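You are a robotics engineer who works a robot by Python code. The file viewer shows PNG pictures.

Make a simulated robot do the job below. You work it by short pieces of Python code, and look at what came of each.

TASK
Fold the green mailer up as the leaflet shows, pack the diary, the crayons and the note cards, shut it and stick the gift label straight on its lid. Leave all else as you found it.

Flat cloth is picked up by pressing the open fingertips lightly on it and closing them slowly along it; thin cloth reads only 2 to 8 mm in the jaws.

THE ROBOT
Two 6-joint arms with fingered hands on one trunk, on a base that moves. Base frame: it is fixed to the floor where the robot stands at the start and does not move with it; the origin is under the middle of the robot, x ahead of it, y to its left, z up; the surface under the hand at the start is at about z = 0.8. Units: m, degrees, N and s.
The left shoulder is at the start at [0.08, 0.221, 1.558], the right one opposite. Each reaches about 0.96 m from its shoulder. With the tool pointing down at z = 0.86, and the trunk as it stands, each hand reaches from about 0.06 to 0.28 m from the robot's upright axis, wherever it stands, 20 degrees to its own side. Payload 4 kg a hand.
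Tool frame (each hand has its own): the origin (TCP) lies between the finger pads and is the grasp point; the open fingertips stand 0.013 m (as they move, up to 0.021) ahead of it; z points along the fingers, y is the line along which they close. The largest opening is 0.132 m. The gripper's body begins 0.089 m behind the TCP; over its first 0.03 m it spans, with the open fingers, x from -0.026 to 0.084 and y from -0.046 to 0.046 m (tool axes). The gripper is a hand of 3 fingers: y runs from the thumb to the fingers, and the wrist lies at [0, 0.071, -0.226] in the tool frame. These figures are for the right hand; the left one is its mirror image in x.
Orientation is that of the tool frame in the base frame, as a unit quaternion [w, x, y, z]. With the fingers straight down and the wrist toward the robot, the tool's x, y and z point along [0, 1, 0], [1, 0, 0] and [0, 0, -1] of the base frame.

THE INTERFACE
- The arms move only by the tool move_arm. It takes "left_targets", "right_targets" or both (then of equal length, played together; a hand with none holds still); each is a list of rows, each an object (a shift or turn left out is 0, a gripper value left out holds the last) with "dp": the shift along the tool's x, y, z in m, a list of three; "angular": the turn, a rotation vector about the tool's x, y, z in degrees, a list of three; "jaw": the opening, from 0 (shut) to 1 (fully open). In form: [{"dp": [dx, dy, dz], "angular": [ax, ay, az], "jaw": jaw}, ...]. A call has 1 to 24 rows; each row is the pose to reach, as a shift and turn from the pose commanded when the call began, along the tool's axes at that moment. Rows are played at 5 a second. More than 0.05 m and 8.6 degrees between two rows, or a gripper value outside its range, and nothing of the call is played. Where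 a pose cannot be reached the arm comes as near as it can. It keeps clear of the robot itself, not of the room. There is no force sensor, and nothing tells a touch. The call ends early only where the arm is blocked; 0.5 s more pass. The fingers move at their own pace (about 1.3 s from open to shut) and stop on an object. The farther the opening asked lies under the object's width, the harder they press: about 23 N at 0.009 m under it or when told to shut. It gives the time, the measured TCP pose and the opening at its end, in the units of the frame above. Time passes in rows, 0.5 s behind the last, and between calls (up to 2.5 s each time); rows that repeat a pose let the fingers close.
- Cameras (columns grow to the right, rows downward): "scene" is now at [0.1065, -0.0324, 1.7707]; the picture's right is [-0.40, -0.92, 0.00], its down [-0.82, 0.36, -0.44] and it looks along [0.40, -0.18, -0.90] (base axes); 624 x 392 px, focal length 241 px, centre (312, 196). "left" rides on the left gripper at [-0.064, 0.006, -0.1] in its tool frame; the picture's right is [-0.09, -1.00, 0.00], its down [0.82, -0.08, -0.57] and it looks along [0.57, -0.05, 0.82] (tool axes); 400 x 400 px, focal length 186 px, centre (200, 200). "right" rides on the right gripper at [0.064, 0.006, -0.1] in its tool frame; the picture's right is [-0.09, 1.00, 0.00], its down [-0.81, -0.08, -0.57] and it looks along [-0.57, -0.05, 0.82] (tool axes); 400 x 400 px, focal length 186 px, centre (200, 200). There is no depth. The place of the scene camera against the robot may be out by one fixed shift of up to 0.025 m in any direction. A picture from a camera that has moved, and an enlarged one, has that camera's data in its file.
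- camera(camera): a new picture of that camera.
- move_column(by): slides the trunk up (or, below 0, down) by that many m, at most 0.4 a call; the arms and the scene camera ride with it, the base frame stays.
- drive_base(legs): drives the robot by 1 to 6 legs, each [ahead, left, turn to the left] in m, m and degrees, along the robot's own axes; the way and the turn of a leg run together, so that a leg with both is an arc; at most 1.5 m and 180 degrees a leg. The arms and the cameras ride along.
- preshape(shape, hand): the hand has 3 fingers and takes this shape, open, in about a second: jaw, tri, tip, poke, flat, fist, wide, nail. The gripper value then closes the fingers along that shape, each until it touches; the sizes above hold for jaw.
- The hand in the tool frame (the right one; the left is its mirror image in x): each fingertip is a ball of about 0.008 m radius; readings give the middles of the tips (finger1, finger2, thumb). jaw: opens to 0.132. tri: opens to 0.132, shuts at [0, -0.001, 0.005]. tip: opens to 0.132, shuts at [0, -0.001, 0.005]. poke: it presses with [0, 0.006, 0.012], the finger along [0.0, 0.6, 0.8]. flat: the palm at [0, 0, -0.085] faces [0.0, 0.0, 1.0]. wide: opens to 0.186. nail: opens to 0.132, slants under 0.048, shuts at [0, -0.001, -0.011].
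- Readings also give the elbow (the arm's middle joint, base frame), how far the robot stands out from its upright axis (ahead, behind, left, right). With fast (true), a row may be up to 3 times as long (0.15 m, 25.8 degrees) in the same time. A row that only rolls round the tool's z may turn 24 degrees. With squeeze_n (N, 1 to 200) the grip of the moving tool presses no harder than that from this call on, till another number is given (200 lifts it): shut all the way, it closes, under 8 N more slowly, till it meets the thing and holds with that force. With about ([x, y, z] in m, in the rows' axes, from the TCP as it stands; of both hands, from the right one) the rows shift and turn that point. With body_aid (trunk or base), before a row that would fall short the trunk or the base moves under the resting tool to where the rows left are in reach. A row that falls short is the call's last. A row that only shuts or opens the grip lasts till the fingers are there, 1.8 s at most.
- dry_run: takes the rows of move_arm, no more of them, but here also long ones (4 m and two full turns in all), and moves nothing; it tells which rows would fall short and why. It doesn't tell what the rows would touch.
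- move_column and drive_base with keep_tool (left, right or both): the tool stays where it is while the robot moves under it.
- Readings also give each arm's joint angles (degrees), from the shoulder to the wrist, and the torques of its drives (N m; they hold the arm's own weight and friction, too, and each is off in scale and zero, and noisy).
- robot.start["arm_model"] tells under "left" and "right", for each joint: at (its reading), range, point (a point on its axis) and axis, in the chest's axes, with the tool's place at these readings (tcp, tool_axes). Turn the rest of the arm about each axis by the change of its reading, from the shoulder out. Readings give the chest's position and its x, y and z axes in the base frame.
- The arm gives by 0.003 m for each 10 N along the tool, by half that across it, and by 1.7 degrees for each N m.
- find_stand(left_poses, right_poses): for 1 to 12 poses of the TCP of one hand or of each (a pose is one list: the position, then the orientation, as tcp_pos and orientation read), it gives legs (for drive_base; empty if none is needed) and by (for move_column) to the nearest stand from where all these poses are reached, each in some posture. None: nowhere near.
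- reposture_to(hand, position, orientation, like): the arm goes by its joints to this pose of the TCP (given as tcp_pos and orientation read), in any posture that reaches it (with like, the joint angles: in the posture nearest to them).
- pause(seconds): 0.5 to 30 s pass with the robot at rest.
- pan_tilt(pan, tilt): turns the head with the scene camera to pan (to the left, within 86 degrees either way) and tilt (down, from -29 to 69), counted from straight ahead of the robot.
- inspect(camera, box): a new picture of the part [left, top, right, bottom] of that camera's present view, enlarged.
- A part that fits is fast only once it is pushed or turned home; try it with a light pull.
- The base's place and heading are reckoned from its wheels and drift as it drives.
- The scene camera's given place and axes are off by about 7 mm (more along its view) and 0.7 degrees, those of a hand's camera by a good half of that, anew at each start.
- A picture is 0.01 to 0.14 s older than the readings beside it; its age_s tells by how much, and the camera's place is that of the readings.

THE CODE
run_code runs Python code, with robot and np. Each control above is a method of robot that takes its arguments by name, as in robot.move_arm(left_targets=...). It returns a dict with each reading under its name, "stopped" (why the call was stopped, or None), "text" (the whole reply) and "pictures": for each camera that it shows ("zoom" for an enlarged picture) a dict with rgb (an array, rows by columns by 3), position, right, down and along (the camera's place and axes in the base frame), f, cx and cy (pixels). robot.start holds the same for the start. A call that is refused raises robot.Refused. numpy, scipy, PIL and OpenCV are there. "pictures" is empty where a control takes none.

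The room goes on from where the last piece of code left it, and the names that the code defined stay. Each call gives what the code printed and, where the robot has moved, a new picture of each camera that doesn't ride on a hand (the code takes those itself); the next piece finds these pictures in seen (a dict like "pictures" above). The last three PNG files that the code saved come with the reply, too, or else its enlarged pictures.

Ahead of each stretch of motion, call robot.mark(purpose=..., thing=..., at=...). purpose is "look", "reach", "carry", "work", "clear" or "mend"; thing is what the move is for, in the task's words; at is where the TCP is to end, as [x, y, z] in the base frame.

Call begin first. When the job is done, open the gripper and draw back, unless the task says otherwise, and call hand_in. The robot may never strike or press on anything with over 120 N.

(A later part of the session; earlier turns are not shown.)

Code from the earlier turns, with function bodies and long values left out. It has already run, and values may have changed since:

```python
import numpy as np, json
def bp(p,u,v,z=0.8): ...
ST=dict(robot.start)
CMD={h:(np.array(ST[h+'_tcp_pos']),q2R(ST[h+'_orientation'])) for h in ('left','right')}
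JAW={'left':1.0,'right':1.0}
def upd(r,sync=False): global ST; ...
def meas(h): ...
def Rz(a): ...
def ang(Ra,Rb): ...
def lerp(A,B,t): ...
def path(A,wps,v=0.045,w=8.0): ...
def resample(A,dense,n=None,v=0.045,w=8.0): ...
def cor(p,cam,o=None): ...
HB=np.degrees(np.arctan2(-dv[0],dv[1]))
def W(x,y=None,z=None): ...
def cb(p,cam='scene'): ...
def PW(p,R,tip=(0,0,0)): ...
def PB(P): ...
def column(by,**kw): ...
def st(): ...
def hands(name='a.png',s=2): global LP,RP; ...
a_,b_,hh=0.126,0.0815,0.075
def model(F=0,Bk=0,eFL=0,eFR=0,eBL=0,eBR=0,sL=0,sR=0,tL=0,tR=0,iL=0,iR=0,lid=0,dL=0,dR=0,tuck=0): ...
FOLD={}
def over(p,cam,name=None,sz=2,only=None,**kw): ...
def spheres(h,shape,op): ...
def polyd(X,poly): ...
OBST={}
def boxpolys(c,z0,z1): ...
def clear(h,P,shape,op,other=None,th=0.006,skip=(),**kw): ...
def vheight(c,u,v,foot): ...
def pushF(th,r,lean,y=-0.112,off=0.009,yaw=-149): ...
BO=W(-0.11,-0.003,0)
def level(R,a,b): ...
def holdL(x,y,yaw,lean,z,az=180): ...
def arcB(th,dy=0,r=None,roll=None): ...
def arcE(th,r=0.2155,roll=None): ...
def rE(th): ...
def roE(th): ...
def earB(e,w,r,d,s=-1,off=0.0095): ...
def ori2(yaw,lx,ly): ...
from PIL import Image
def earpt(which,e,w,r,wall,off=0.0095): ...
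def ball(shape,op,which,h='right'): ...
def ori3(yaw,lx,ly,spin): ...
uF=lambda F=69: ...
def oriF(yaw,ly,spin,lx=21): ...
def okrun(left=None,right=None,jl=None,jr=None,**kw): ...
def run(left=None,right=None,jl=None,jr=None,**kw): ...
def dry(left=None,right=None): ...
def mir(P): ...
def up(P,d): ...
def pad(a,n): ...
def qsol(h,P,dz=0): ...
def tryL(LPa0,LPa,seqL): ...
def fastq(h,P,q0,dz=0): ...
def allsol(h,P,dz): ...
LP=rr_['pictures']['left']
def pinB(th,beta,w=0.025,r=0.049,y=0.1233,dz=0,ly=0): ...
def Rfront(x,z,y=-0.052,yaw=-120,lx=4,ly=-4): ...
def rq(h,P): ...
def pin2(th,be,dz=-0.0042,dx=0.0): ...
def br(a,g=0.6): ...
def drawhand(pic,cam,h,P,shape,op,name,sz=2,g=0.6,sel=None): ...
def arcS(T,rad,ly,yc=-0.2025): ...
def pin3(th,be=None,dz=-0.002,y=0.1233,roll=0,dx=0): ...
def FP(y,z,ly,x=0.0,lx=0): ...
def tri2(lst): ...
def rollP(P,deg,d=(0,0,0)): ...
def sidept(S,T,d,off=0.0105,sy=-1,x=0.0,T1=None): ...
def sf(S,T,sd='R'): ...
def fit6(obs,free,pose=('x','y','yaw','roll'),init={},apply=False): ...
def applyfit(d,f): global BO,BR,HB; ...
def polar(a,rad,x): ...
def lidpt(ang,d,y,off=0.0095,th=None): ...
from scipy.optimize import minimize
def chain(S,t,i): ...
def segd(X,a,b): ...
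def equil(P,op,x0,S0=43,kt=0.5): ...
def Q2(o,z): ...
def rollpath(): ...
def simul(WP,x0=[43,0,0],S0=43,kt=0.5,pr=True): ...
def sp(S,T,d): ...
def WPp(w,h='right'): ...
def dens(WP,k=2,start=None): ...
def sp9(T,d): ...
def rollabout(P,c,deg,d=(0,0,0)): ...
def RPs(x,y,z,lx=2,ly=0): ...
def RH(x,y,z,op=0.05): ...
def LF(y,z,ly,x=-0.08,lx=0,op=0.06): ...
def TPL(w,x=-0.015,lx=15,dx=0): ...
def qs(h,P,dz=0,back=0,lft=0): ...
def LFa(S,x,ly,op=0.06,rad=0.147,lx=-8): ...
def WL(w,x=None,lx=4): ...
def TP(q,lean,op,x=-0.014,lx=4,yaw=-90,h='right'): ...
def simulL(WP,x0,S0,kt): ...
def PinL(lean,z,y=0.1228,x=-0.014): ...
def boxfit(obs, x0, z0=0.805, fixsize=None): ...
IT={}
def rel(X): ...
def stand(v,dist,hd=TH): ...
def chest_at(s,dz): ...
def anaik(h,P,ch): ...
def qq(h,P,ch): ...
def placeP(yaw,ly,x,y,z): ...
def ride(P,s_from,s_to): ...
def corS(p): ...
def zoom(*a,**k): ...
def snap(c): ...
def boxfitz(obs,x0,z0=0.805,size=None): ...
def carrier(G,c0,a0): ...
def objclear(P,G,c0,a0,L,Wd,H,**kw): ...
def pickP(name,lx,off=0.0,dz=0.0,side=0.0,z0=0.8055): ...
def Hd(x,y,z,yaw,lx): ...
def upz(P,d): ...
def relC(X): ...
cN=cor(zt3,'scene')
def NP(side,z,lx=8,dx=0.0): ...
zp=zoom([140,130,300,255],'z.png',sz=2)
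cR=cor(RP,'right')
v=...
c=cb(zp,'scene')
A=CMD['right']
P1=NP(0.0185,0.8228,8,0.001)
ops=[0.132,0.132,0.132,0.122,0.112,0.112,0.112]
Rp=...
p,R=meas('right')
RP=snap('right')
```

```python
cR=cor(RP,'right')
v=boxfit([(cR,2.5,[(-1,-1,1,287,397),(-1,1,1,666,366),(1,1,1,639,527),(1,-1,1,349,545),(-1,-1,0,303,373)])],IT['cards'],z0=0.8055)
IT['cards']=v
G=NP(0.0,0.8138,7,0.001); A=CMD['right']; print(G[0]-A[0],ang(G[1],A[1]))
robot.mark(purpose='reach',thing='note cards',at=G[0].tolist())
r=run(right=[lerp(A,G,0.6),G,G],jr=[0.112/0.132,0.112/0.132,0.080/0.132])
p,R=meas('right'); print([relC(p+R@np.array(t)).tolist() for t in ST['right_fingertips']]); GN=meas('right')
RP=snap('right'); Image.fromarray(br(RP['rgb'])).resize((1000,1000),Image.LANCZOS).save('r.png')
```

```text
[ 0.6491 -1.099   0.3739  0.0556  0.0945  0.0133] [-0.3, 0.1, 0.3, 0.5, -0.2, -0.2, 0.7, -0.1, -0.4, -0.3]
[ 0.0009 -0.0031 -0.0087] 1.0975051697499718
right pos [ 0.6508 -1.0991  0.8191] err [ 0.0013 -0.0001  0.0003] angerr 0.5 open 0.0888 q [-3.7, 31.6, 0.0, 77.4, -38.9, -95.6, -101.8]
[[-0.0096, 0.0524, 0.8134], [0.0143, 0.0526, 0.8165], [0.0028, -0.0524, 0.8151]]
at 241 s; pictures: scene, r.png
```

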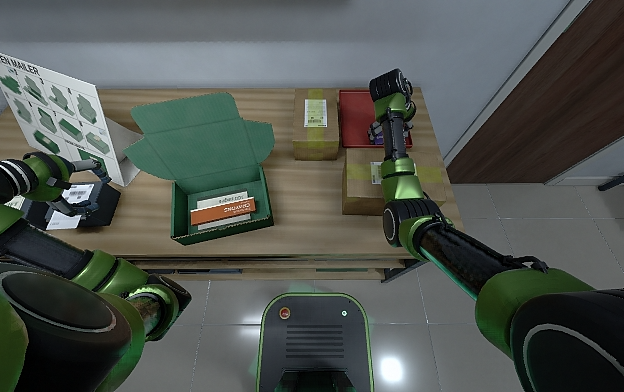

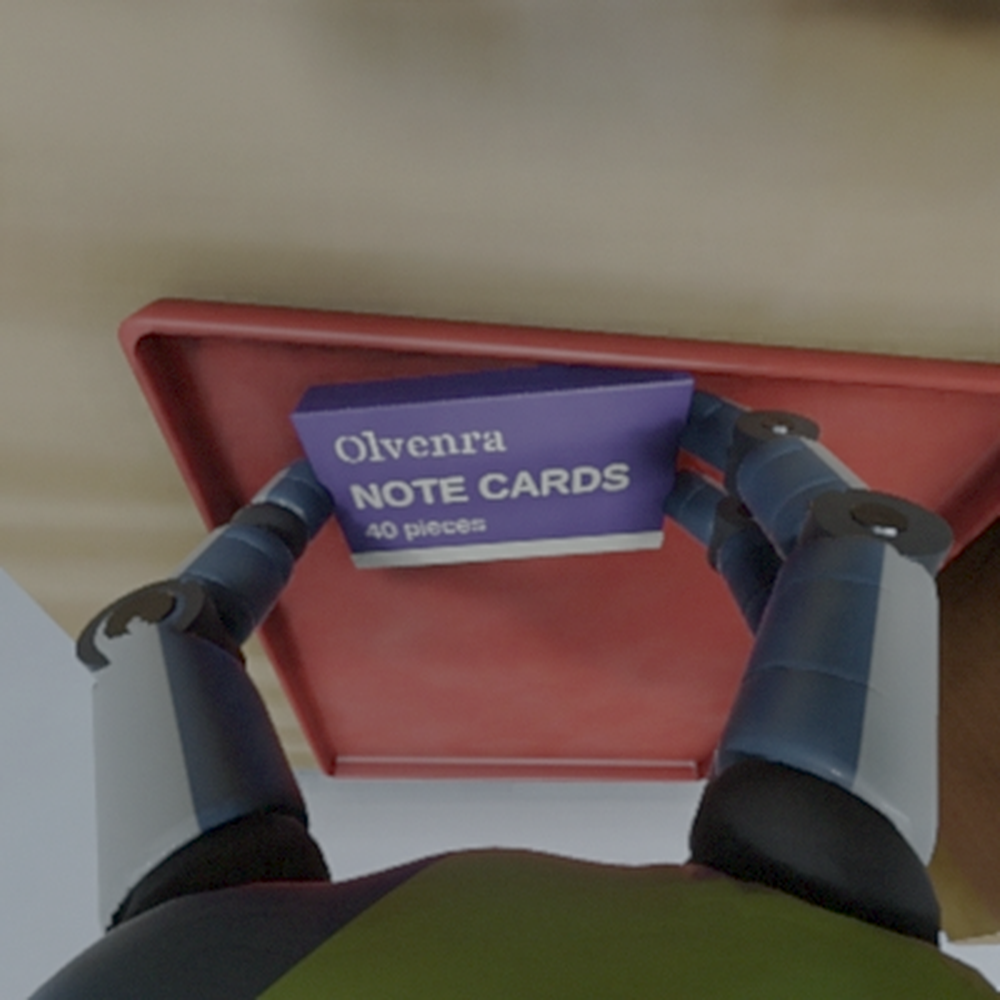

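```python
m=model(); print(np.round(m['dR'],4).tolist()); print(np.round(m['tuck'],4).tolist()); print(np.round(m['lid'],4).tolist()); print(np.round(m['front'],4).tolist())
zl=zoom([215,110,285,185],'z.png',sz=2); over(zl,'scene','z.png',sz=2)
zl2=zoom([118,100,190,200],'l.png',sz=2); over(zl2,'scene','l.png',sz=2)
```

```text
[[0.159, -0.1145, 0.0015], [0.164, -0.132, 0.0015], [0.178, -0.15, 0.0015], [0.2, -0.166, 0.0015], [0.226, -0.181, 0.0015], [0.288, -0.181, 0.0015], [0.31, -0.1145, 0.0015], [0.159, -0.1145, 0.0015]]
[[0.3167, -0.11, 0.0015], [0.367, -0.11, 0.0015], [0.381, -0.104, 0.0015], [0.3865, -0.09, 0.0015], [0.3865, 0.09, 0.0015], [0.381, 0.104, 0.0015], [0.367, 0.11, 0.0015], [0.3167, 0.11, 0.0015], [0.3167, -0.11, 0.0015]]
[[0.1567, -0.1145, 0.0015], [0.3167, -0.1145, 0.0015], [0.3167, 0.1145, 0.0015], [0.1567, 0.1145, 0.0015], [0.1567, -0.1145, 0.0015]]
[[-0.0815, -0.1233, 0.0015], [-0.1567, -0.1233, 0.0015], [-0.1567, 0.1233, 0.0015], [-0.0815, 0.1233, 0.0015], [-0.0815, -0.1233, 0.0015]]
at 241 s; pictures: z.png, l.png
```

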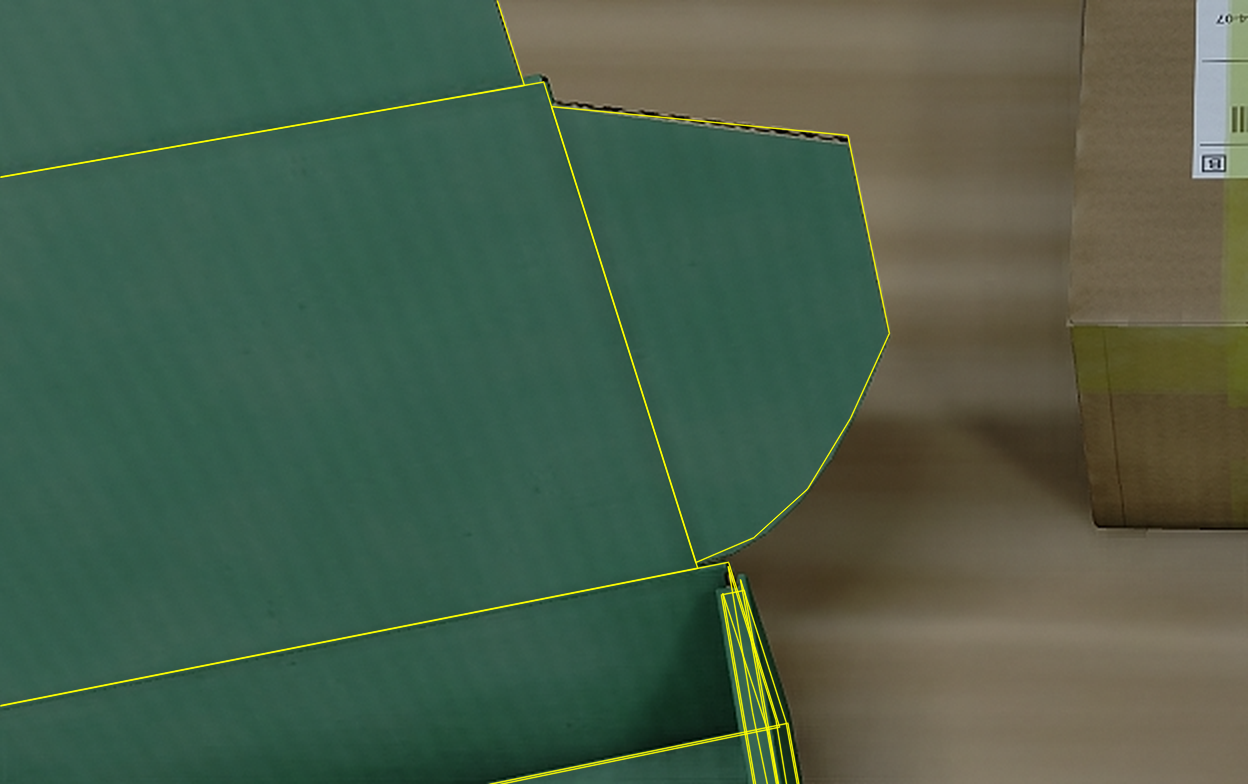

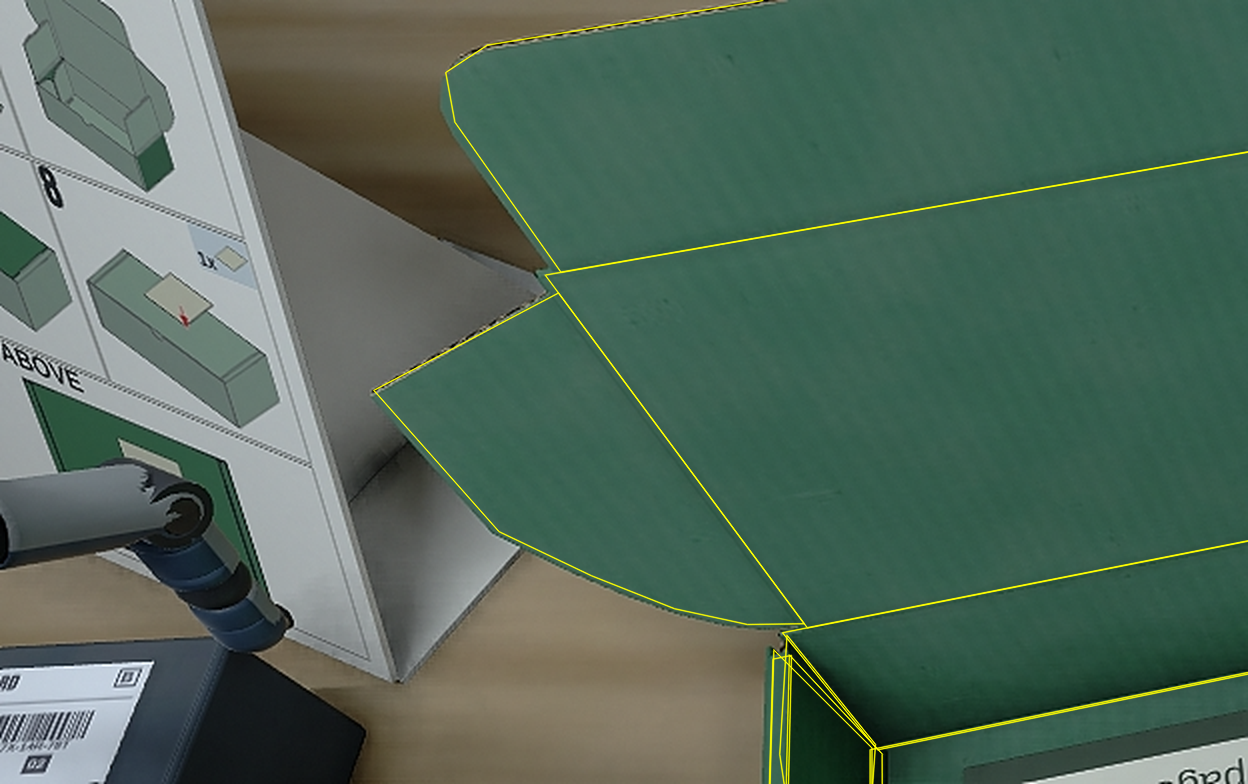

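```python
def lidframe(phi,Bk=None):
    Bk=FOLD['Bk'] if Bk is None else Bk
    a=np.radians(Bk); h=np.array([b_+0.0752*np.cos(a),0,0.0015+0.0752*np.sin(a)]); p=np.radians(phi)
    return h,np.array([-np.cos(p),0,np.sin(p)]),np.array([-np.sin(p),0,-np.cos(p)])  # hinge, along, inner normal
def FH(phi,l,o,n,rho,lx,op,h='right',tip='mid'):
    """hand at the right dust flap: tip point at lid coords (l along, o outward of the flap crease, n in front of lid)"""
    H,u,nn=lidframe(phi); p=H+l*u+n*nn+np.array([0,-0.1145-o,0])
    t={'mid':np.array([0,0,0.005]),'th':ball('jaw',op,'th'),'ff':ball('jaw',op,'ff')}[tip]
    P=PW(p,ori2(-90,lx,-rho),t); return P if h=='right' else mir(P)
for back,tz in ((0.55,1.42),(0.60,1.42),(0.55,1.47),(0.60,1.36)):
    p=W(-back,0,0); S3=(p[0],p[1],HB); ch3=chest_at(S3,tz-1.468); print(back,tz,np.round(S3,3))
    for nm,P in (('hook',FH(100,0.105,-0.025,0.0093,30,80,0.06,tip='th')),('fold',FH(100,0.105,-0.04,0.0093,-13,80,0.06,tip='th')),('low',FH(42,0.115,-0.003,0.04,22,78,0.0)),
                 ('cards',PW((0.04,0,0.032),ori2(90,7,0),(0,0,0.005))),('cards up',PW((0.03,-0.05,0.115),ori2(90,12,0),(0,0,0.005))),
                 ('tuck0',PW((-0.06,0.0,0.235),ori2(-90,35,0),(0,0,0.005))),('tuck1',PW((-0.078,0.0,0.10),ori2(-90,55,0),(0,0,0.005))),('press',PW((-0.03,-0.04,0.085),ori2(-90,15,0),(0,0,0.005)))):
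        print('   ',nm,qq('right',P,ch3))
    print('    label',[qq('left',(np.array([0.47,0.02,0.875]),Rz(14)@ori2(yw,lx,0)),ch3) for yw,lx in ((0,80),(180,80),(0,60))])
```

```text
0.55 1.42 [-0.083 -0.596  4.549]
    hook [[10, 9, 79, 87, -80, 8]]
    fold [[-16, -6, 99, 42, -16, 52]]
    low [[8, -15, 97, 87, -70, 4]]
    cards [[-31, 31, 55, -38, -102, -59]]
    cards up [[-28, 22, 83, -43, -111, -71]]
    tuck0 [[-29, -2, 130, 21, -81, 111]]
    tuck1 [[-37, -19, 112, 16, -30, 96]]
    press [[-16, 3, 103, 35, -81, 103]]
    label [[[45, 12, 72, 28, -53, -47]], [[47, 26, 23, 147, -79, 28]], [[42, 17, 75, 11, -76, -34]]]
0.6 1.42 [-0.133 -0.6    4.549]
    hook [[9, 17, 68, 87, -79, 5]]
    fold [[-14, 1, 92, 48, -18, 46]]
    low [[7, -8, 91, 87, -69, 5]]
    cards [[-29, 43, 34, -37, -93, -55]]
    cards up [[-26, 29, 71, -42, -106, -70]]
    tuck0 [[-25, 4, 122, 24, -81, 108]]
    tuck1 [[-31, -13, 107, 25, -33, 87]]
    press [[-15, 11, 94, 35, -81, 101]]
    label [[[41, 18, 63, 27, -48, -44]], None, [[38, 24, 65, 10, -72, -30]]]
0.55 1.47 [-0.083 -0.596  4.549]
    hook [[10, 11, 68, 88, -80, -1]]
    fold [[-16, -5, 90, 71, -12, 23]]
    low [[8, -13, 86, 90, -70, -5]]
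    cards [[-31, 35, 40, -37, -93, -52]]
    cards up [[-28, 21, 76, -41, -105, -66]]
    tuck0 [[-29, -6, 124, 22, -72, 108]]
    tuck1 [[-37, -18, 103, 22, -22, 90]]
    press [[-16, 3, 95, 36, -75, 99]]
    label [[[45, 14, 59, 32, -44, -54]], None, [[42, 18, 65, 11, -67, -35]]]
0.6 1.36 [-0.133 -0.6    4.549]
    hook [[9, 16, 79, 86, -80, 16]]
    fold [[-14, 1, 101, 32, -25, 63]]
    low [[7, -9, 102, 83, -70, 16]]
    cards [[-29, 39, 51, -39, -104, -64]]
    cards up [[-26, 31, 79, -44, -113, -77]]
    tuck0 [[-25, 10, 127, 24, -91, 112]]
    tuck1 [[-31, -12, 116, 20, -43, 93]]
    press [[-15, 13, 101, 35, -89, 107]]
    label [[[41, 16, 75, 23, -58, -38]], [[43, 21, 44, 148, -64, 34]], [[38, 23, 76, 9, -82, -29]]]
at 241 s; pictures: none, as the robot has not moved
```

```python
cR=cor(RP,'right')
vN=boxfit([(cR,2.5,[(-1,-1,1,291,413),(-1,1,1,694,378),(1,1,1,661,547),(1,-1,1,356,568),(-1,-1,0,309,387)])],IT['cards'],z0=0.8055)
cNc=np.array([vN[0],vN[1],0.8055]); aN=vN[2]; fN=carrier(GN,cNc,aN)
p=W(-0.57,0,0); S3=(p[0],p[1],HB); S2=tuple(ST['robot x, y, heading'])
A=CMD['right']; U=fN(0.595,-1.085,0.865,0,12)
Rp=[fN(vN[0]+0.001,vN[1],0.815,aN),fN(vN[0],vN[1],0.835,aN,3),fN(0.625,-1.093,0.856,0,8),U]
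for P in Rp: print(clear('right',P,'jaw',0.09),objclear(P,GN,cNc,aN,0.056,0.095,0.014),qs('right',P))
Uu=upz(U,0.16)
for t in (0,0.33,0.66,1.0):
    s=tuple(np.array(S2)+(np.array(S3)-np.array(S2))*t); P=ride(Uu,S2,s); print(t,np.round(PB(P)[0],3),clear('right',P,'jaw',0.09,th=0.03),objclear(P,GN,cNc,aN,0.056,0.095,0.014),qq('left',CMD['left'],chest_at(s,1.429-1.468)))
```

```text
[ 0.6517 -1.0984  0.1234  0.0568  0.0957  0.014 ] [-0.2, 0.3, 0.4, 0.4, -0.4, -0.2, 0.7, -0.1, -0.5, -0.3]
[] [] [33, 76, -96, -102]
[] [] [32, 82, -97, -103]
[] [] [26, 95, -99, -104]
[] [] [20, 105, -100, -104]
0 [ 0.083 -0.542  0.237] [] [] [[59, 0, 116, 51, -94, 111]]
0.33 [ 0.077 -0.446  0.237] [] [] [[42, 0, 116, 45, -85, 119]]
0.66 [ 0.066 -0.347  0.237] [] [] [[26, 3, 113, 38, -78, 126]]
1.0 [ 0.052 -0.244  0.237] [] [] [[10, 8, 106, 32, -71, 134]]
at 241 s; pictures: none, as the robot has not moved
```

```python
def legto(s0,s1):
    dh=s1[2]-s0[2]; d=Rz(-s0[2]-dh/2)@np.array([s1[0]-s0[0],s1[1]-s0[1],0]); k=np.sinc(np.radians(dh)/2/np.pi)
    return [float(d[0]/k),float(d[1]/k),float(dh)]
robot.mark(purpose='carry',thing='note cards',at=W(0.04,0.005,0.033).tolist())
r=run(right=Rp)
r=column(0.16,keep_tool='left'); print(r['stopped'],r['right_opening'])
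leg=legto(S2,S3); print(leg)
r=robot.drive_base(legs=[leg],keep_tool='left'); upd(r); print(r['stopped'],r['robot x, y, heading'],r['time_s'],r['right_opening'])
for h in CMD: CMD[h]=meas(h)
st()
zp=zoom([235,95,400,230],'z.png',sz=2); hands('a.png')
```

```text
right pos [ 0.5894 -1.0855  0.8762] err [-0.0019  0.0006 -0.0019] angerr 0.2 open 0.0888 q [-3.1, 18.9, 0.0, 106.6, -35.9, -100.0, -103.8]
left [-0.0008 -0.0009 -0.0016]
right [-0.0017 -0.0001 -0.0007]
None 0.0888
[-0.12511949024719624, 0.145029820729808, 13.649295154461985]
None [-0.1047, -0.5973, 4.3] 249.8 0.0888
left B [0.0357 0.2431 0.1687] tips [[-0.0123, 0.0314, 0.0054], [0.0124, 0.032, 0.0052], [-0.0003, -0.0336, 0.0036]] tq [-0.41, 11.23, -1.26, 9.63, 0.43, 0.44, 0.08]
right B [ 0.0508 -0.2487  0.2356] tips [[0.0121, 0.0524, 0.0046], [-0.012, 0.0527, 0.0045], [-0.0008, -0.0523, 0.0037]] tq [1.18, 15.84, -2.51, 8.83, -0.58, 0.32, 0.03]
at 250 s; pictures: scene, z.png, a.png
```

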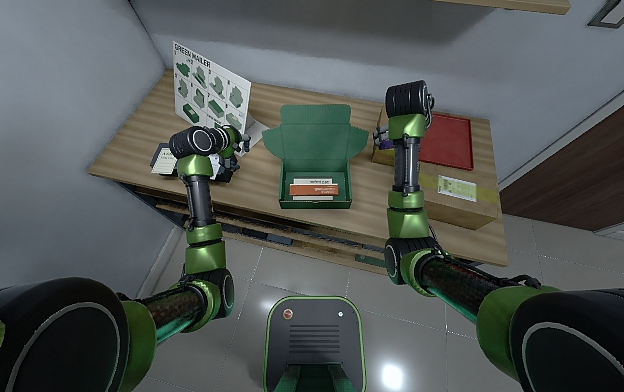

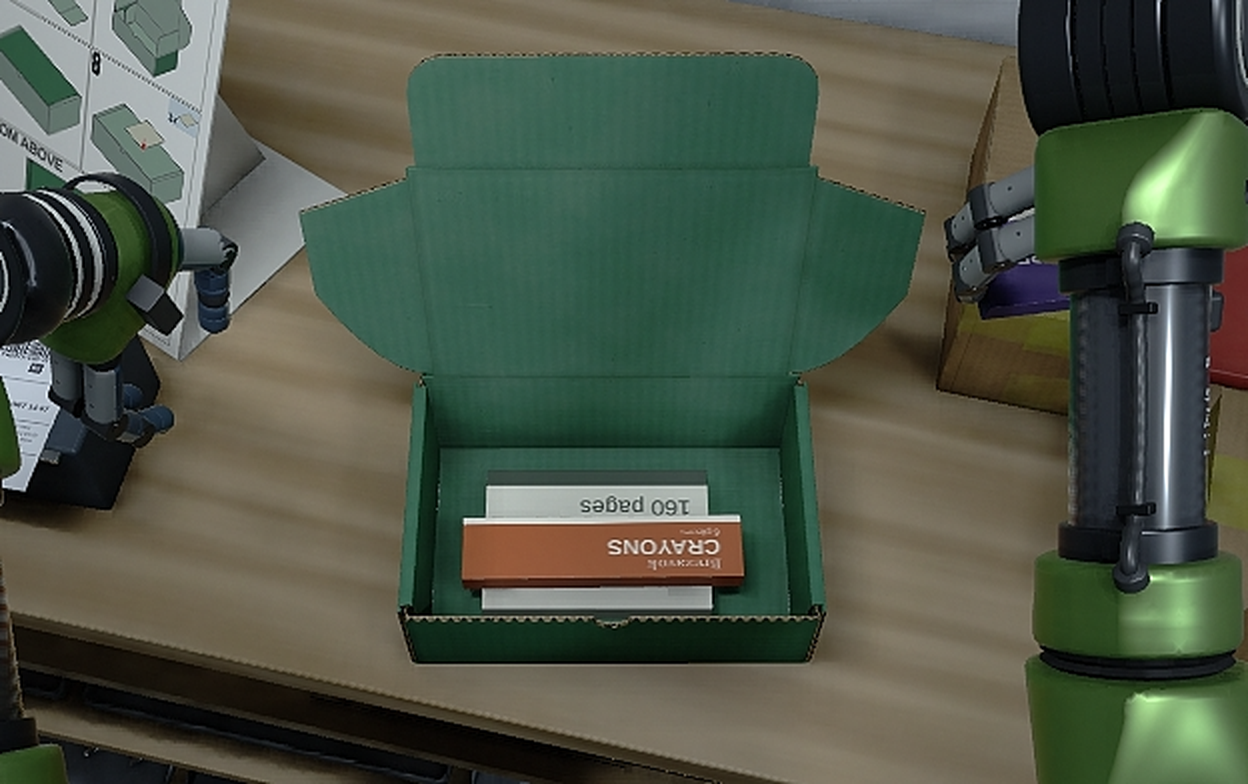

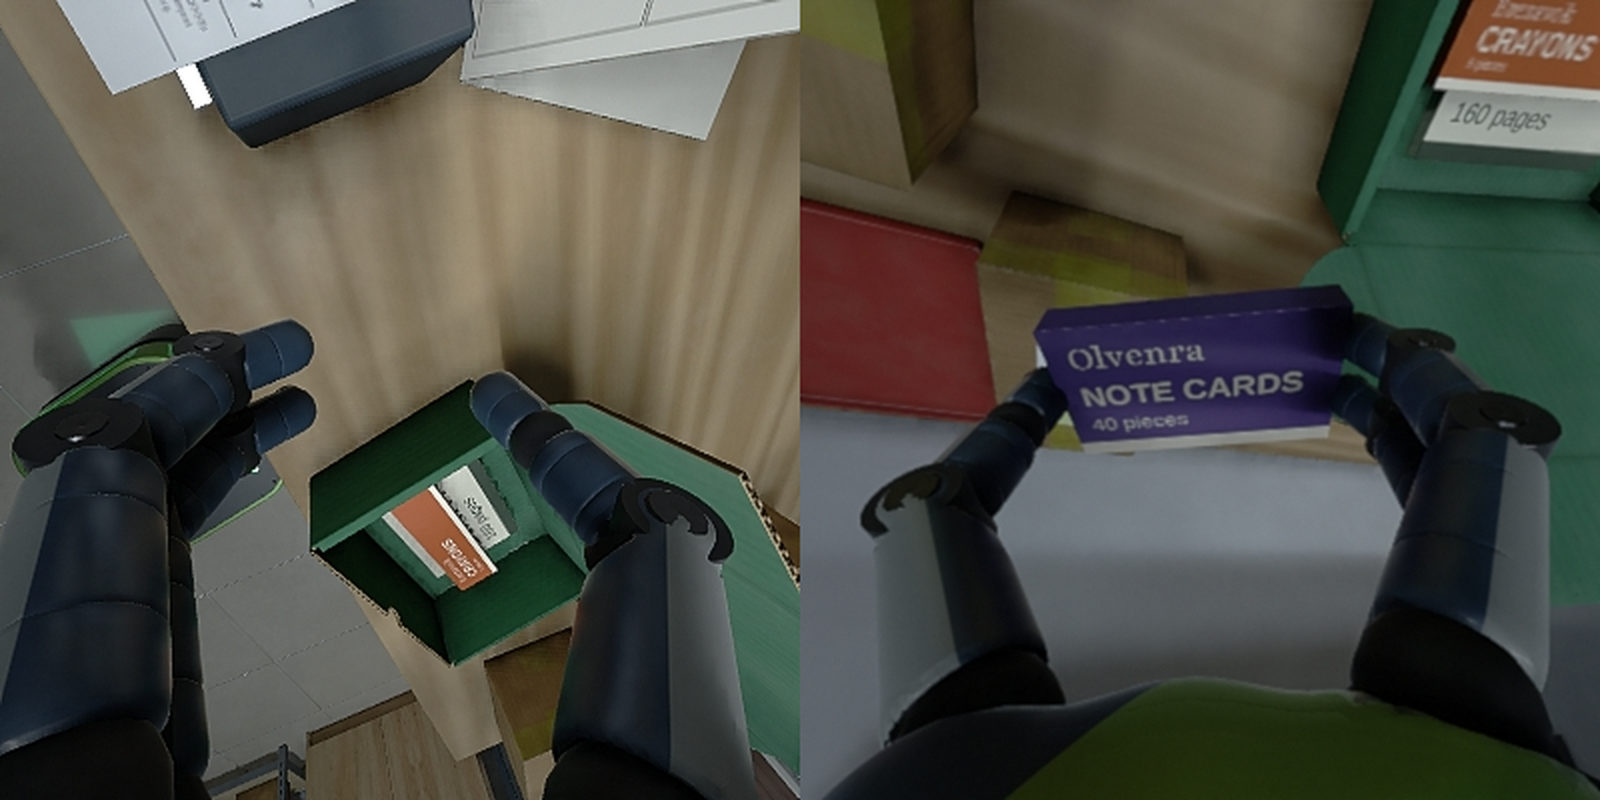

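```python
BO_old,HB_old=BO.copy(),HB
oS=(zp,'scene',2,[('back',0.1567,0.1233,421,375),('back',0.1567,-0.1233,802,373),('base',-0.0815,-0.126,810,661),('front',-0.1567,0.1233,405,617),('front',-0.1567,-0.1233,821,617),('base',-0.0815,0.126,414,661),('lid',0.3167,0.1145,407,168),('lid',0.3167,-0.1145,820,167),('dL',0.288,0.181,300,213),('dR',0.288,-0.181,925,212)])
oL=(LP,'left',2,[('base',-0.0815,0.126,310,481),('base',0.0815,0.126,473,380),('front',-0.1567,0.1233,314,552),('front',-0.1567,-0.1233,452,664),('dL',0.288,0.181,745,472)])
oR=(RP,'right',2,[('base',0.0815,-0.126,517,186),('back',0.1567,-0.1233,546,242)])
fit6([oS],('Bk','F','lid'),pose=('x','y','yaw')); fit6([oL],(),pose=('x','y','yaw')); fit6([oR],(),pose=('x','y'))
d,f=fit6([oS,oL,oR],('Bk','F','lid'),pose=('x','y','yaw')); applyfit(d,f); print(BO,HB)
for k in OBST: OBST[k]=[BO+(p_-BO_old)@Rz(HB-HB_old).T for p_ in OBST[k]]
c=cb(zp,'scene'); print('crayons',[np.round(bp(c,u/2,w/2,0.0325),4).tolist() for u,w in ((463,518),(741,516),(745,577),(461,579))],'diary',[np.round(bp(c,u/2,w/2,0.0185),4).tolist() for u,w in ((487,471),(707,470))])
e=W(0.0405,0.008,0); PN=fN(e[0],e[1],0.8185,HB)
A=CMD['right']; w1=W(0.02,-0.17,0); w2=W(0.022,-0.06,0)
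wps=[fN(w1[0],w1[1],0.975,HB+8,16),fN(w2[0],w2[1],0.92,HB+3,10),fN(e[0]-0.006,e[1]-0.006,0.885,HB,2),fN(e[0],e[1],0.86,HB)]
Rp=resample(A,path(A,wps,v=0.01,w=2),v=0.04,w=7)
for P in Rp+[PN]: print(np.round(PB(P)[0],3),clear('right',P,'jaw',0.1,th=0.015,other=('left',CMD['left'],'jaw',0.05)),objclear(P,GN,cNc,aN,0.056,0.095,0.014),qs('right',P))
```

```text
{'x': 3.2, 'y': -6.3, 'yaw': -0.4} {'Bk': 82.7, 'F': 85.5, 'lid': -1.9}
[1.1, -0.1, -1.6, 0.7, -1.7, -0.2, 0.6, 0.2, -0.6, -0.1, 1.5, 0.2, 1.6, 1.0, -1.9, 1.0, 0.4, -0.8, 0.2, -1.1]
{'x': 2.0, 'y': -7.1, 'yaw': -0.1} {}
[2.3, -1.8, -2.5, 0.2, -1.0, -0.1, 0.8, 3.1, 0.5, 0.0]
{'x': -1.2, 'y': -4.4} {}
[0.8, -1.6, -0.8, 1.8]
{'x': 1.8, 'y': -6.1, 'yaw': -0.4} {'Bk': 84.1, 'F': 86.6, 'lid': -4.4}
[0.8, 2.3, -1.6, 3.2, -1.8, 1.1, 0.3, 0.1, -0.8, -0.2, 1.2, 1.4, 1.5, 1.3, -2.1, 1.3, 0.2, -0.2, 0.0, -0.4, 1.8, -2.8, -2.4, -0.5, -0.6, -1.4, 0.6, 2.5, 0.8, -0.6, -2.1, 0.7, -3.2, 2.6]
[ 0.4675 -0.5584  0.801 ] 4.1797471178206775
crayons [[0.0086, 0.0968, 0.0325], [0.0098, -0.0851, 0.0325], [-0.0354, -0.0854, 0.0325], [-0.0366, 0.0962, 0.0325]] diary [[0.0537, 0.0837, 0.0185], [0.0542, -0.0655, 0.0185]]
[ 0.036 -0.212  0.215] [] [] [15, 107, -99, -98]
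[ 0.021 -0.182  0.194] [] [] [12, 108, -98, -92]
[ 0.016 -0.148  0.176] [] [] [12, 105, -99, -86]
[ 0.017 -0.113  0.158] [] [] [14, 99, -102, -81]
[ 0.018 -0.078  0.141] [] [] [17, 92, -104, -76]
[ 0.023 -0.043  0.122] [] [] [22, 83, -106, -71]
[ 0.03  -0.009  0.104] [] [] [28, 70, -107, -66]
[0.04  0.007 0.073] [] [] [34, 55, -103, -62]
[0.04  0.007 0.031] [] ['obj-back 14'] [36, 45, -97, -57]
at 250 s; pictures: none, as the robot has not moved
```

```python
def flapeq(w,x0,kf=1.5,kl=0.5,l=0.105,s0=0.0):
    o,n,rho,op=w; S,N=spheres('right','jaw',op); m=np.abs(S[:,0])<0.03; S=S[m]; N=np.array(N)[m]
    r_=np.radians(rho); yt=np.array([np.cos(r_),-np.sin(r_)]); zt=np.array([-np.sin(r_),-np.cos(r_)]); t=ball('jaw',op,'th')
    X=np.array([o,n])+np.outer(S[:,1]-t[1],yt)+np.outer(S[:,2]-t[2],zt); rad=S[:,3]
    def segs(v):
        s=np.radians(v[0])*l; b=np.radians(v[1]); h=np.array([0,s]); return [(np.array([-0.115,s]),h),(h,h+0.0665*np.array([np.cos(b),np.sin(b)]))]
    def E(v):
        e=kl*(v[0]-s0)**2+kf*v[1]**2
        for a,b in segs(v): e+=np.sum(np.maximum(0,rad+0.0013-segd(X,a,b)[0])**2)*2e9
        return e
    s=minimize(E,x0,method='Nelder-Mead',options=dict(initial_simplex=np.array(x0)+np.vstack([np.zeros(2),np.eye(2)*0.3]),xatol=0.02,fatol=0.05)); con=[]
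    for nm,(a,b),L in zip(('lid','flap'),segs(s.x),(115,66.5)):
        dd,ss=segd(X,a,b); dd=dd-rad-0.0013
        for pre in ('th','f'):
            k=np.array([q.startswith(pre) for q in N]); i=np.where(k)[0][dd[k].argmin()]
            if dd[i]<0.004: con.append('%s:%s@%.0f(%.1f)'%(nm,N[i],ss[i]*L,dd[i]*1000))
    return s.x,con
def simflap(WP,**k):
    x0=[0.0,0.0]; prev=None
    for w in WP:
        w=np.array(w,float)
        if prev is not None:
            for t in np.linspace(0,1,9)[1:-1]: x0,_=flapeq(prev+(w-prev)*t,x0,**k)
        x0,con=flapeq(w,x0,**k); prev=w; print(np.round(w,3).tolist(),np.round(x0,1),con)
WF=[[0.020,0.040,30,0.06],[0.0,0.024,30,0.06],[-0.022,0.0093,30,0.06],[-0.026,0.0093,22,0.06],[-0.029,0.0093,14,0.06],[-0.032,0.0093,6,0.06],[-0.036,0.0093,-2,0.06],[-0.038,0.010,-8,0.055],[-0.036,0.014,-11,0.045],[-0.032,0.022,-10,0.033],[-0.026,0.032,-4,0.022],[-0.020,0.041,4,0.012],[-0.014,0.047,12,0.003]]
simflap(WF); print(); simflap(WF,kf=4)
```

```text
[0.02, 0.04, 30.0, 0.06] [0. 0.] []
[0.0, 0.024, 30.0, 0.06] [0. 0.] ['flap:f1dist@66(1.1)']
[-0.022, 0.009, 30.0, 0.06] [-0.3  7.5] ['lid:thtip@93(-0.0)', 'flap:f1mid@66(-0.0)']
[-0.026, 0.009, 22.0, 0.06] [-0.3 20.6] ['lid:thtip@89(-0.0)', 'flap:f1mid@66(-0.0)']
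[-0.029, 0.009, 14.0, 0.06] [-0.3 32. ] ['lid:thtip@86(-0.0)', 'flap:f1mid@66(-0.0)']
[-0.032, 0.009, 6.0, 0.06] [-1.9 42.5] ['lid:thtip@83(3.1)', 'flap:f1mid@66(-0.0)']
[-0.036, 0.009, -2.0, 0.06] [-0.5 53.3] ['lid:thtip@79(0.5)', 'flap:f1mid@66(-0.0)']
[-0.038, 0.01, -8.0, 0.055] [ 0.1 63.8] ['lid:thtip@77(-0.0)', 'flap:f1mid@66(-0.0)']
[-0.036, 0.014, -11.0, 0.045] [ 2.2 70.6] ['lid:thtip@79(0.1)', 'flap:f1mid@66(-0.0)']
[-0.032, 0.022, -10.0, 0.033] [ 4.6 75.2] ['lid:thtip@83(3.8)', 'flap:f1mid@66(-0.0)']
[-0.026, 0.032, -4.0, 0.022] [12.1 80.4] ['lid:thtip@89(-0.0)', 'flap:f1tip@14(-0.1)']
[-0.02, 0.041, 4.0, 0.012] [-13.3  91.7] ['flap:f1tip@63(-0.0)']
[-0.014, 0.047, 12.0, 0.003] [-0.  0.] []

[0.02, 0.04, 30.0, 0.06] [0. 0.] []
[0.0, 0.024, 30.0, 0.06] [0. 0.] ['flap:f1dist@66(1.1)']
[-0.022, 0.009, 30.0, 0.06] [-0.3  7.5] ['lid:thtip@93(-0.0)', 'flap:f1mid@66(-0.0)']
[-0.026, 0.009, 22.0, 0.06] [-0.3 20.5] ['lid:thtip@89(-0.0)', 'flap:f1mid@66(-0.0)']
[-0.029, 0.009, 14.0, 0.06] [-0.3 31.9] ['lid:thtip@86(-0.0)', 'flap:f1mid@66(-0.0)']
[-0.032, 0.009, 6.0, 0.06] [-1.9 42.5] ['lid:thtip@83(3.0)', 'flap:f1mid@66(-0.0)']
[-0.036, 0.009, -2.0, 0.06] [-0.5 53.3] ['lid:thtip@79(0.5)', 'flap:f1mid@66(-0.0)']
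[-0.038, 0.01, -8.0, 0.055] [ 0.1 63.8] ['lid:thtip@77(-0.0)', 'flap:f1mid@66(-0.1)']
[-0.036, 0.014, -11.0, 0.045] [ 2.2 70.6] ['lid:thtip@79(0.1)', 'flap:f1mid@64(-0.0)']
[-0.032, 0.022, -10.0, 0.033] [ 4.6 75.1] ['lid:thtip@83(3.8)', 'flap:f1mid@62(-0.0)']
[-0.026, 0.032, -4.0, 0.022] [12.2 79.6] ['lid:thtip@89(-0.1)', 'flap:f1tip@14(-0.3)']
[-0.02, 0.041, 4.0, 0.012] [0. 0.] []
[-0.014, 0.047, 12.0, 0.003] [0. 0.] []
at 250 s; pictures: none, as the robot has not moved
```

```python
print(len(Rp)); 
for P in Rp: print(PB(P))
print(PB(PN))
z=zoom([235,95,400,230],'z0.png','scene',900)
```

```text
8
(array([ 0.0357, -0.2121,  0.2149]), array([[-0.9246, -0.157 ,  0.347 ],
       [-0.1388,  0.9873,  0.077 ],
       [-0.3547,  0.023 , -0.9347]]))
(array([ 0.0208, -0.182 ,  0.1943]), array([[-0.9143, -0.1461,  0.3779],
       [-0.1338,  0.9893,  0.0589],
       [-0.3824,  0.0033, -0.924 ]]))
(array([ 0.0162, -0.1485,  0.1756]), array([[-0.9208, -0.1247,  0.3695],
       [-0.1154,  0.9922,  0.0474],
       [-0.3726,  0.001 , -0.928 ]]))
(array([ 0.0172, -0.1132,  0.1581]), array([[-0.9357, -0.0975,  0.3389],
       [-0.089 ,  0.9952,  0.0404],
       [-0.3413,  0.0077, -0.9399]]))
(array([ 0.0183, -0.0778,  0.1406]), array([[-0.9489, -0.07  ,  0.3078],
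       [-0.0624,  0.9975,  0.0343],
       [-0.3094,  0.0134, -0.9508]]))
(array([ 0.0227, -0.0433,  0.1225]), array([[-0.966 , -0.0414,  0.2554],
       [-0.0361,  0.999 ,  0.0253],
       [-0.2562,  0.0152, -0.9665]]))
(array([ 0.0303, -0.0094,  0.1037]), array([[-0.9831, -0.0122,  0.1824],
       [-0.0097,  0.9998,  0.0146],
       [-0.1826,  0.0126, -0.9831]]))
(array([0.0396, 0.0073, 0.0726]), array([[-0.9923, -0.0023,  0.1238],
       [-0.0014,  1.    ,  0.008 ],
       [-0.1238,  0.0077, -0.9923]]))
(array([0.0396, 0.0073, 0.0311]), array([[-0.9923, -0.0023,  0.1238],
       [-0.0014,  1.    ,  0.008 ],
       [-0.1238,  0.0077, -0.9923]]))

Python died in this piece (out of memory, or a crash in a library). The names are as they were before it; the robot is as its last call left it.
at 250 s; pictures: 661_zoom.png
```

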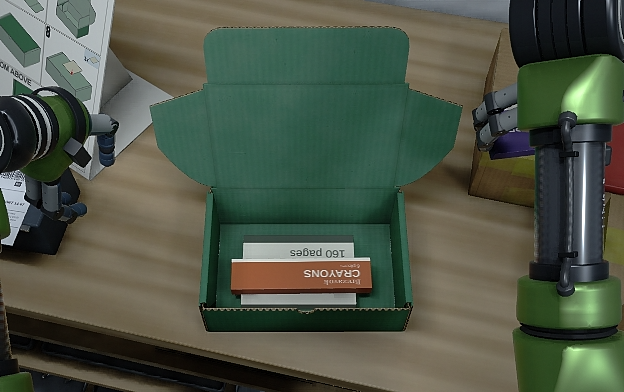

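```python
hands('a.png',2)
st()
```

```text
left B [0.0322 0.2494 0.1687] tips [[-0.0123, 0.0314, 0.0054], [0.0124, 0.032, 0.0052], [-0.0003, -0.0336, 0.0036]] tq [-0.41, 11.23, -1.26, 9.63, 0.43, 0.44, 0.08]
right B [ 0.0505 -0.2422  0.2356] tips [[0.0121, 0.0524, 0.0046], [-0.012, 0.0527, 0.0045], [-0.0008, -0.0523, 0.0037]] tq [1.18, 15.84, -2.51, 8.83, -0.58, 0.32, 0.03]
at 250 s; pictures: a.png
```

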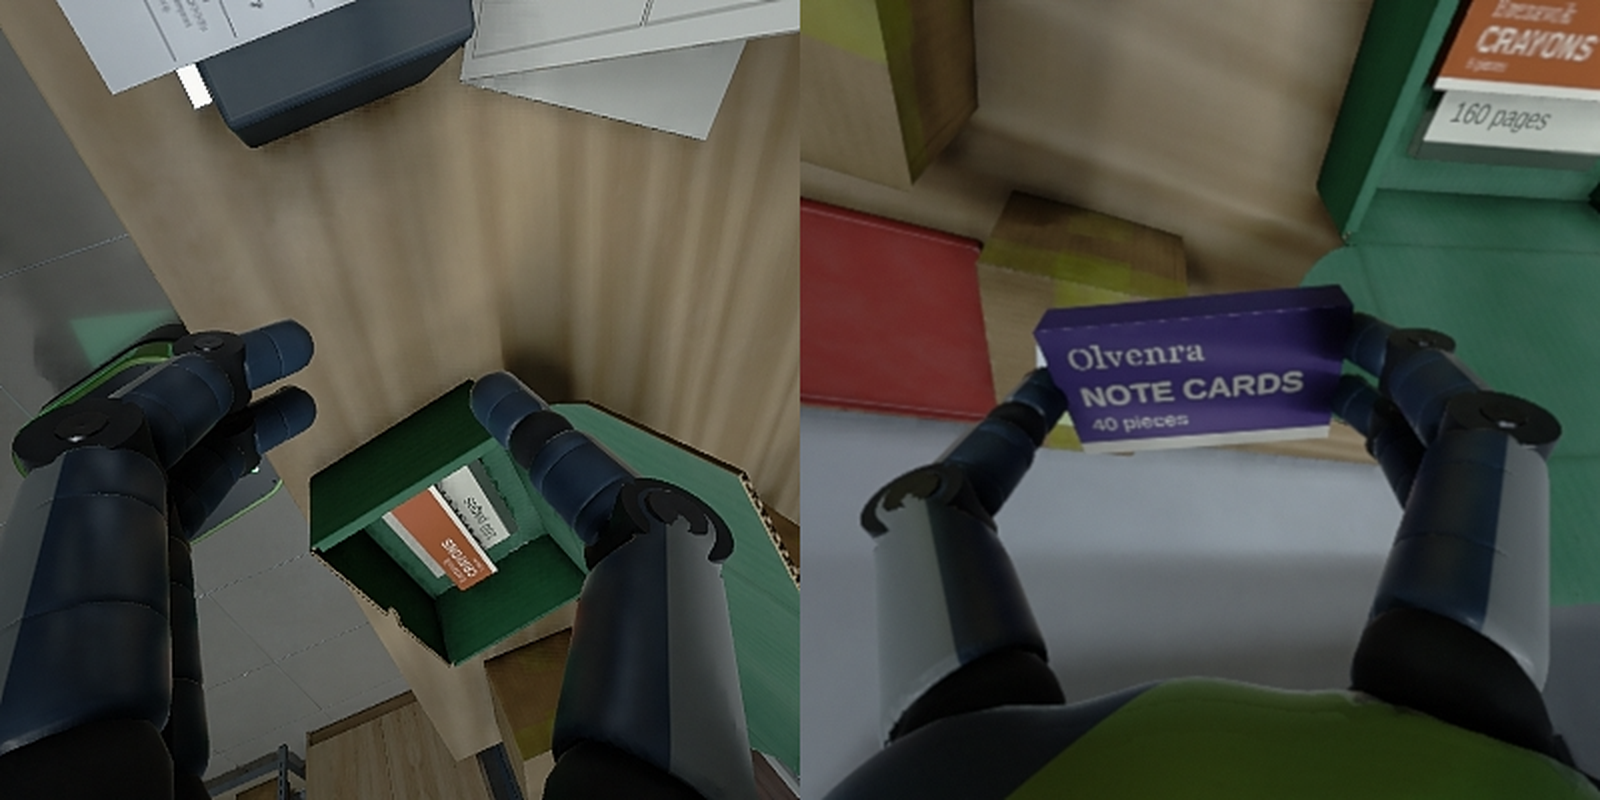

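```python
print(BO,HB,FOLD)
z=zoom([235,95,400,230],'z0.png','scene')
over(z,'scene','o.png',2)
for P in Rp+[PN]: print(np.round(PB(P)[0],3),clear('right',P,'jaw',0.0888))
print(CMD['right'][0],meas('right')[0],JAW)
```

```text
[ 0.4675 -0.5584  0.801 ] 4.1797471178206775 {'F': np.float64(86.58336316849821), 'eFR': 90, 'eFL': 90, 'Bk': np.float64(84.05575909713039), 'lid': np.float64(-4.438500533129469), 'dR': 0, 'eBR': 90, 'eBL': 90, 'tuck': np.float64(-2.0293366453221098), 'dL': 0, 'sR': np.float64(89.73431277704857), 'tR': 90, 'iR': 90, 'sL': 90, 'tL': 90, 'iL': 90}
[ 0.036 -0.212  0.215] []
[ 0.021 -0.182  0.194] []
[ 0.016 -0.148  0.176] []
[ 0.017 -0.113  0.158] []
[ 0.018 -0.078  0.141] []
[ 0.023 -0.043  0.122] []
[ 0.03  -0.009  0.104] []
[0.04  0.007 0.073] []
[0.04  0.007 0.031] []
[ 0.5356 -0.7963  1.0366] [ 0.5356 -0.7963  1.0366] {'left': 0.3787878787878788, 'right': 0.6060606060606061}
at 250 s; pictures: z0.png, o.png
```

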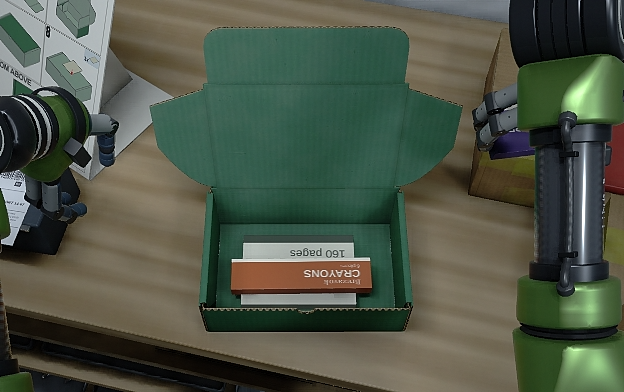

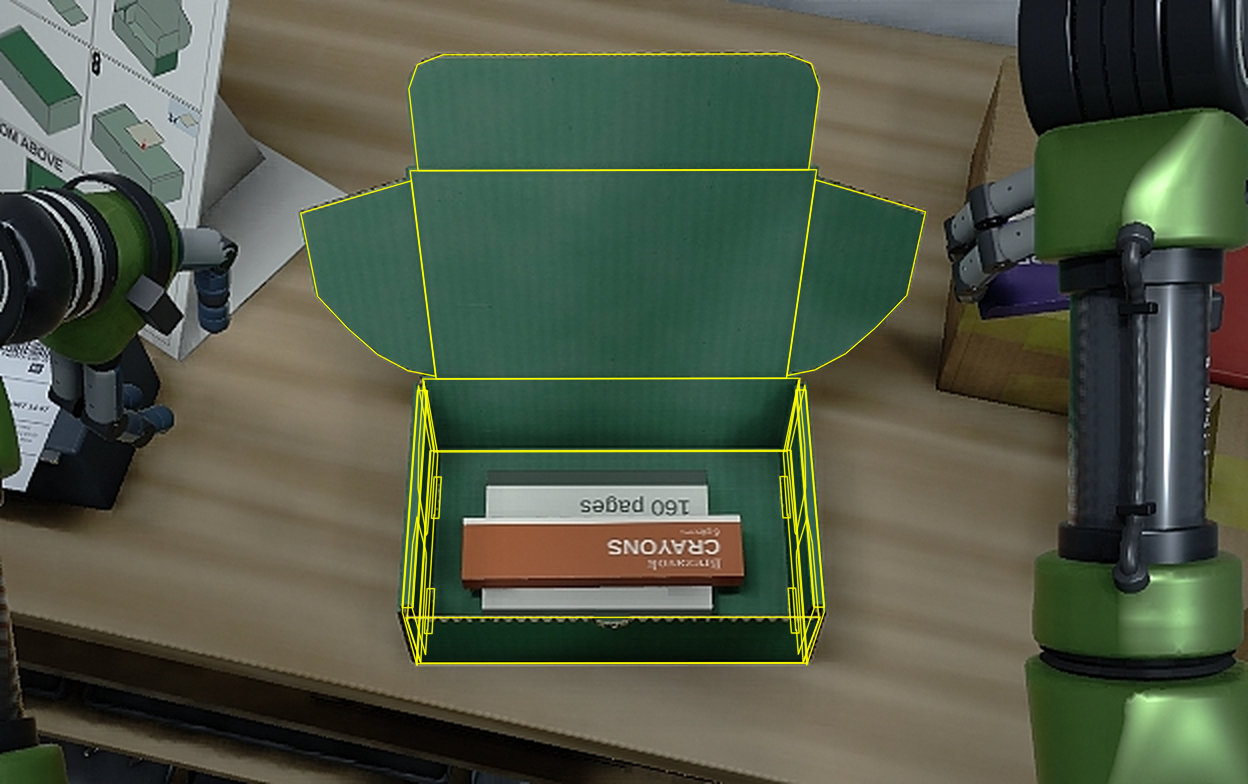

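```python
robot.mark(purpose='carry',thing='note cards',at=[float(v) for v in PN[0]])
r=run(right=Rp)
hands('a.png',2)
z=zoom([235,95,400,230],'z0.png','scene',1.5)
st()
```

```text
right pos [ 0.5072 -0.5476  0.8727] err [ 0.0007  0.0006 -0.0009] angerr 0.2 open 0.0845 q [-30.4, 33.6, 0.0, 56.5, -38.1, -103.6, -61.8]
left B [0.0317 0.2499 0.169 ] tips [[-0.0123, 0.0314, 0.0054], [0.0124, 0.032, 0.0052], [-0.0003, -0.0336, 0.0036]] tq [-1.33, 12.23, -1.82, 9.08, 0.42, 0.55, 0.07]
right B [0.0403 0.0079 0.0717] tips [[0.0122, 0.0529, 0.0054], [-0.0125, 0.0464, 0.005], [-0.0003, -0.0506, 0.0047]] tq [1.49, 21.65, -2.55, 8.07, -0.7, -0.08, 0.06]
at 252 s; pictures: scene, a.png, z0.png
```

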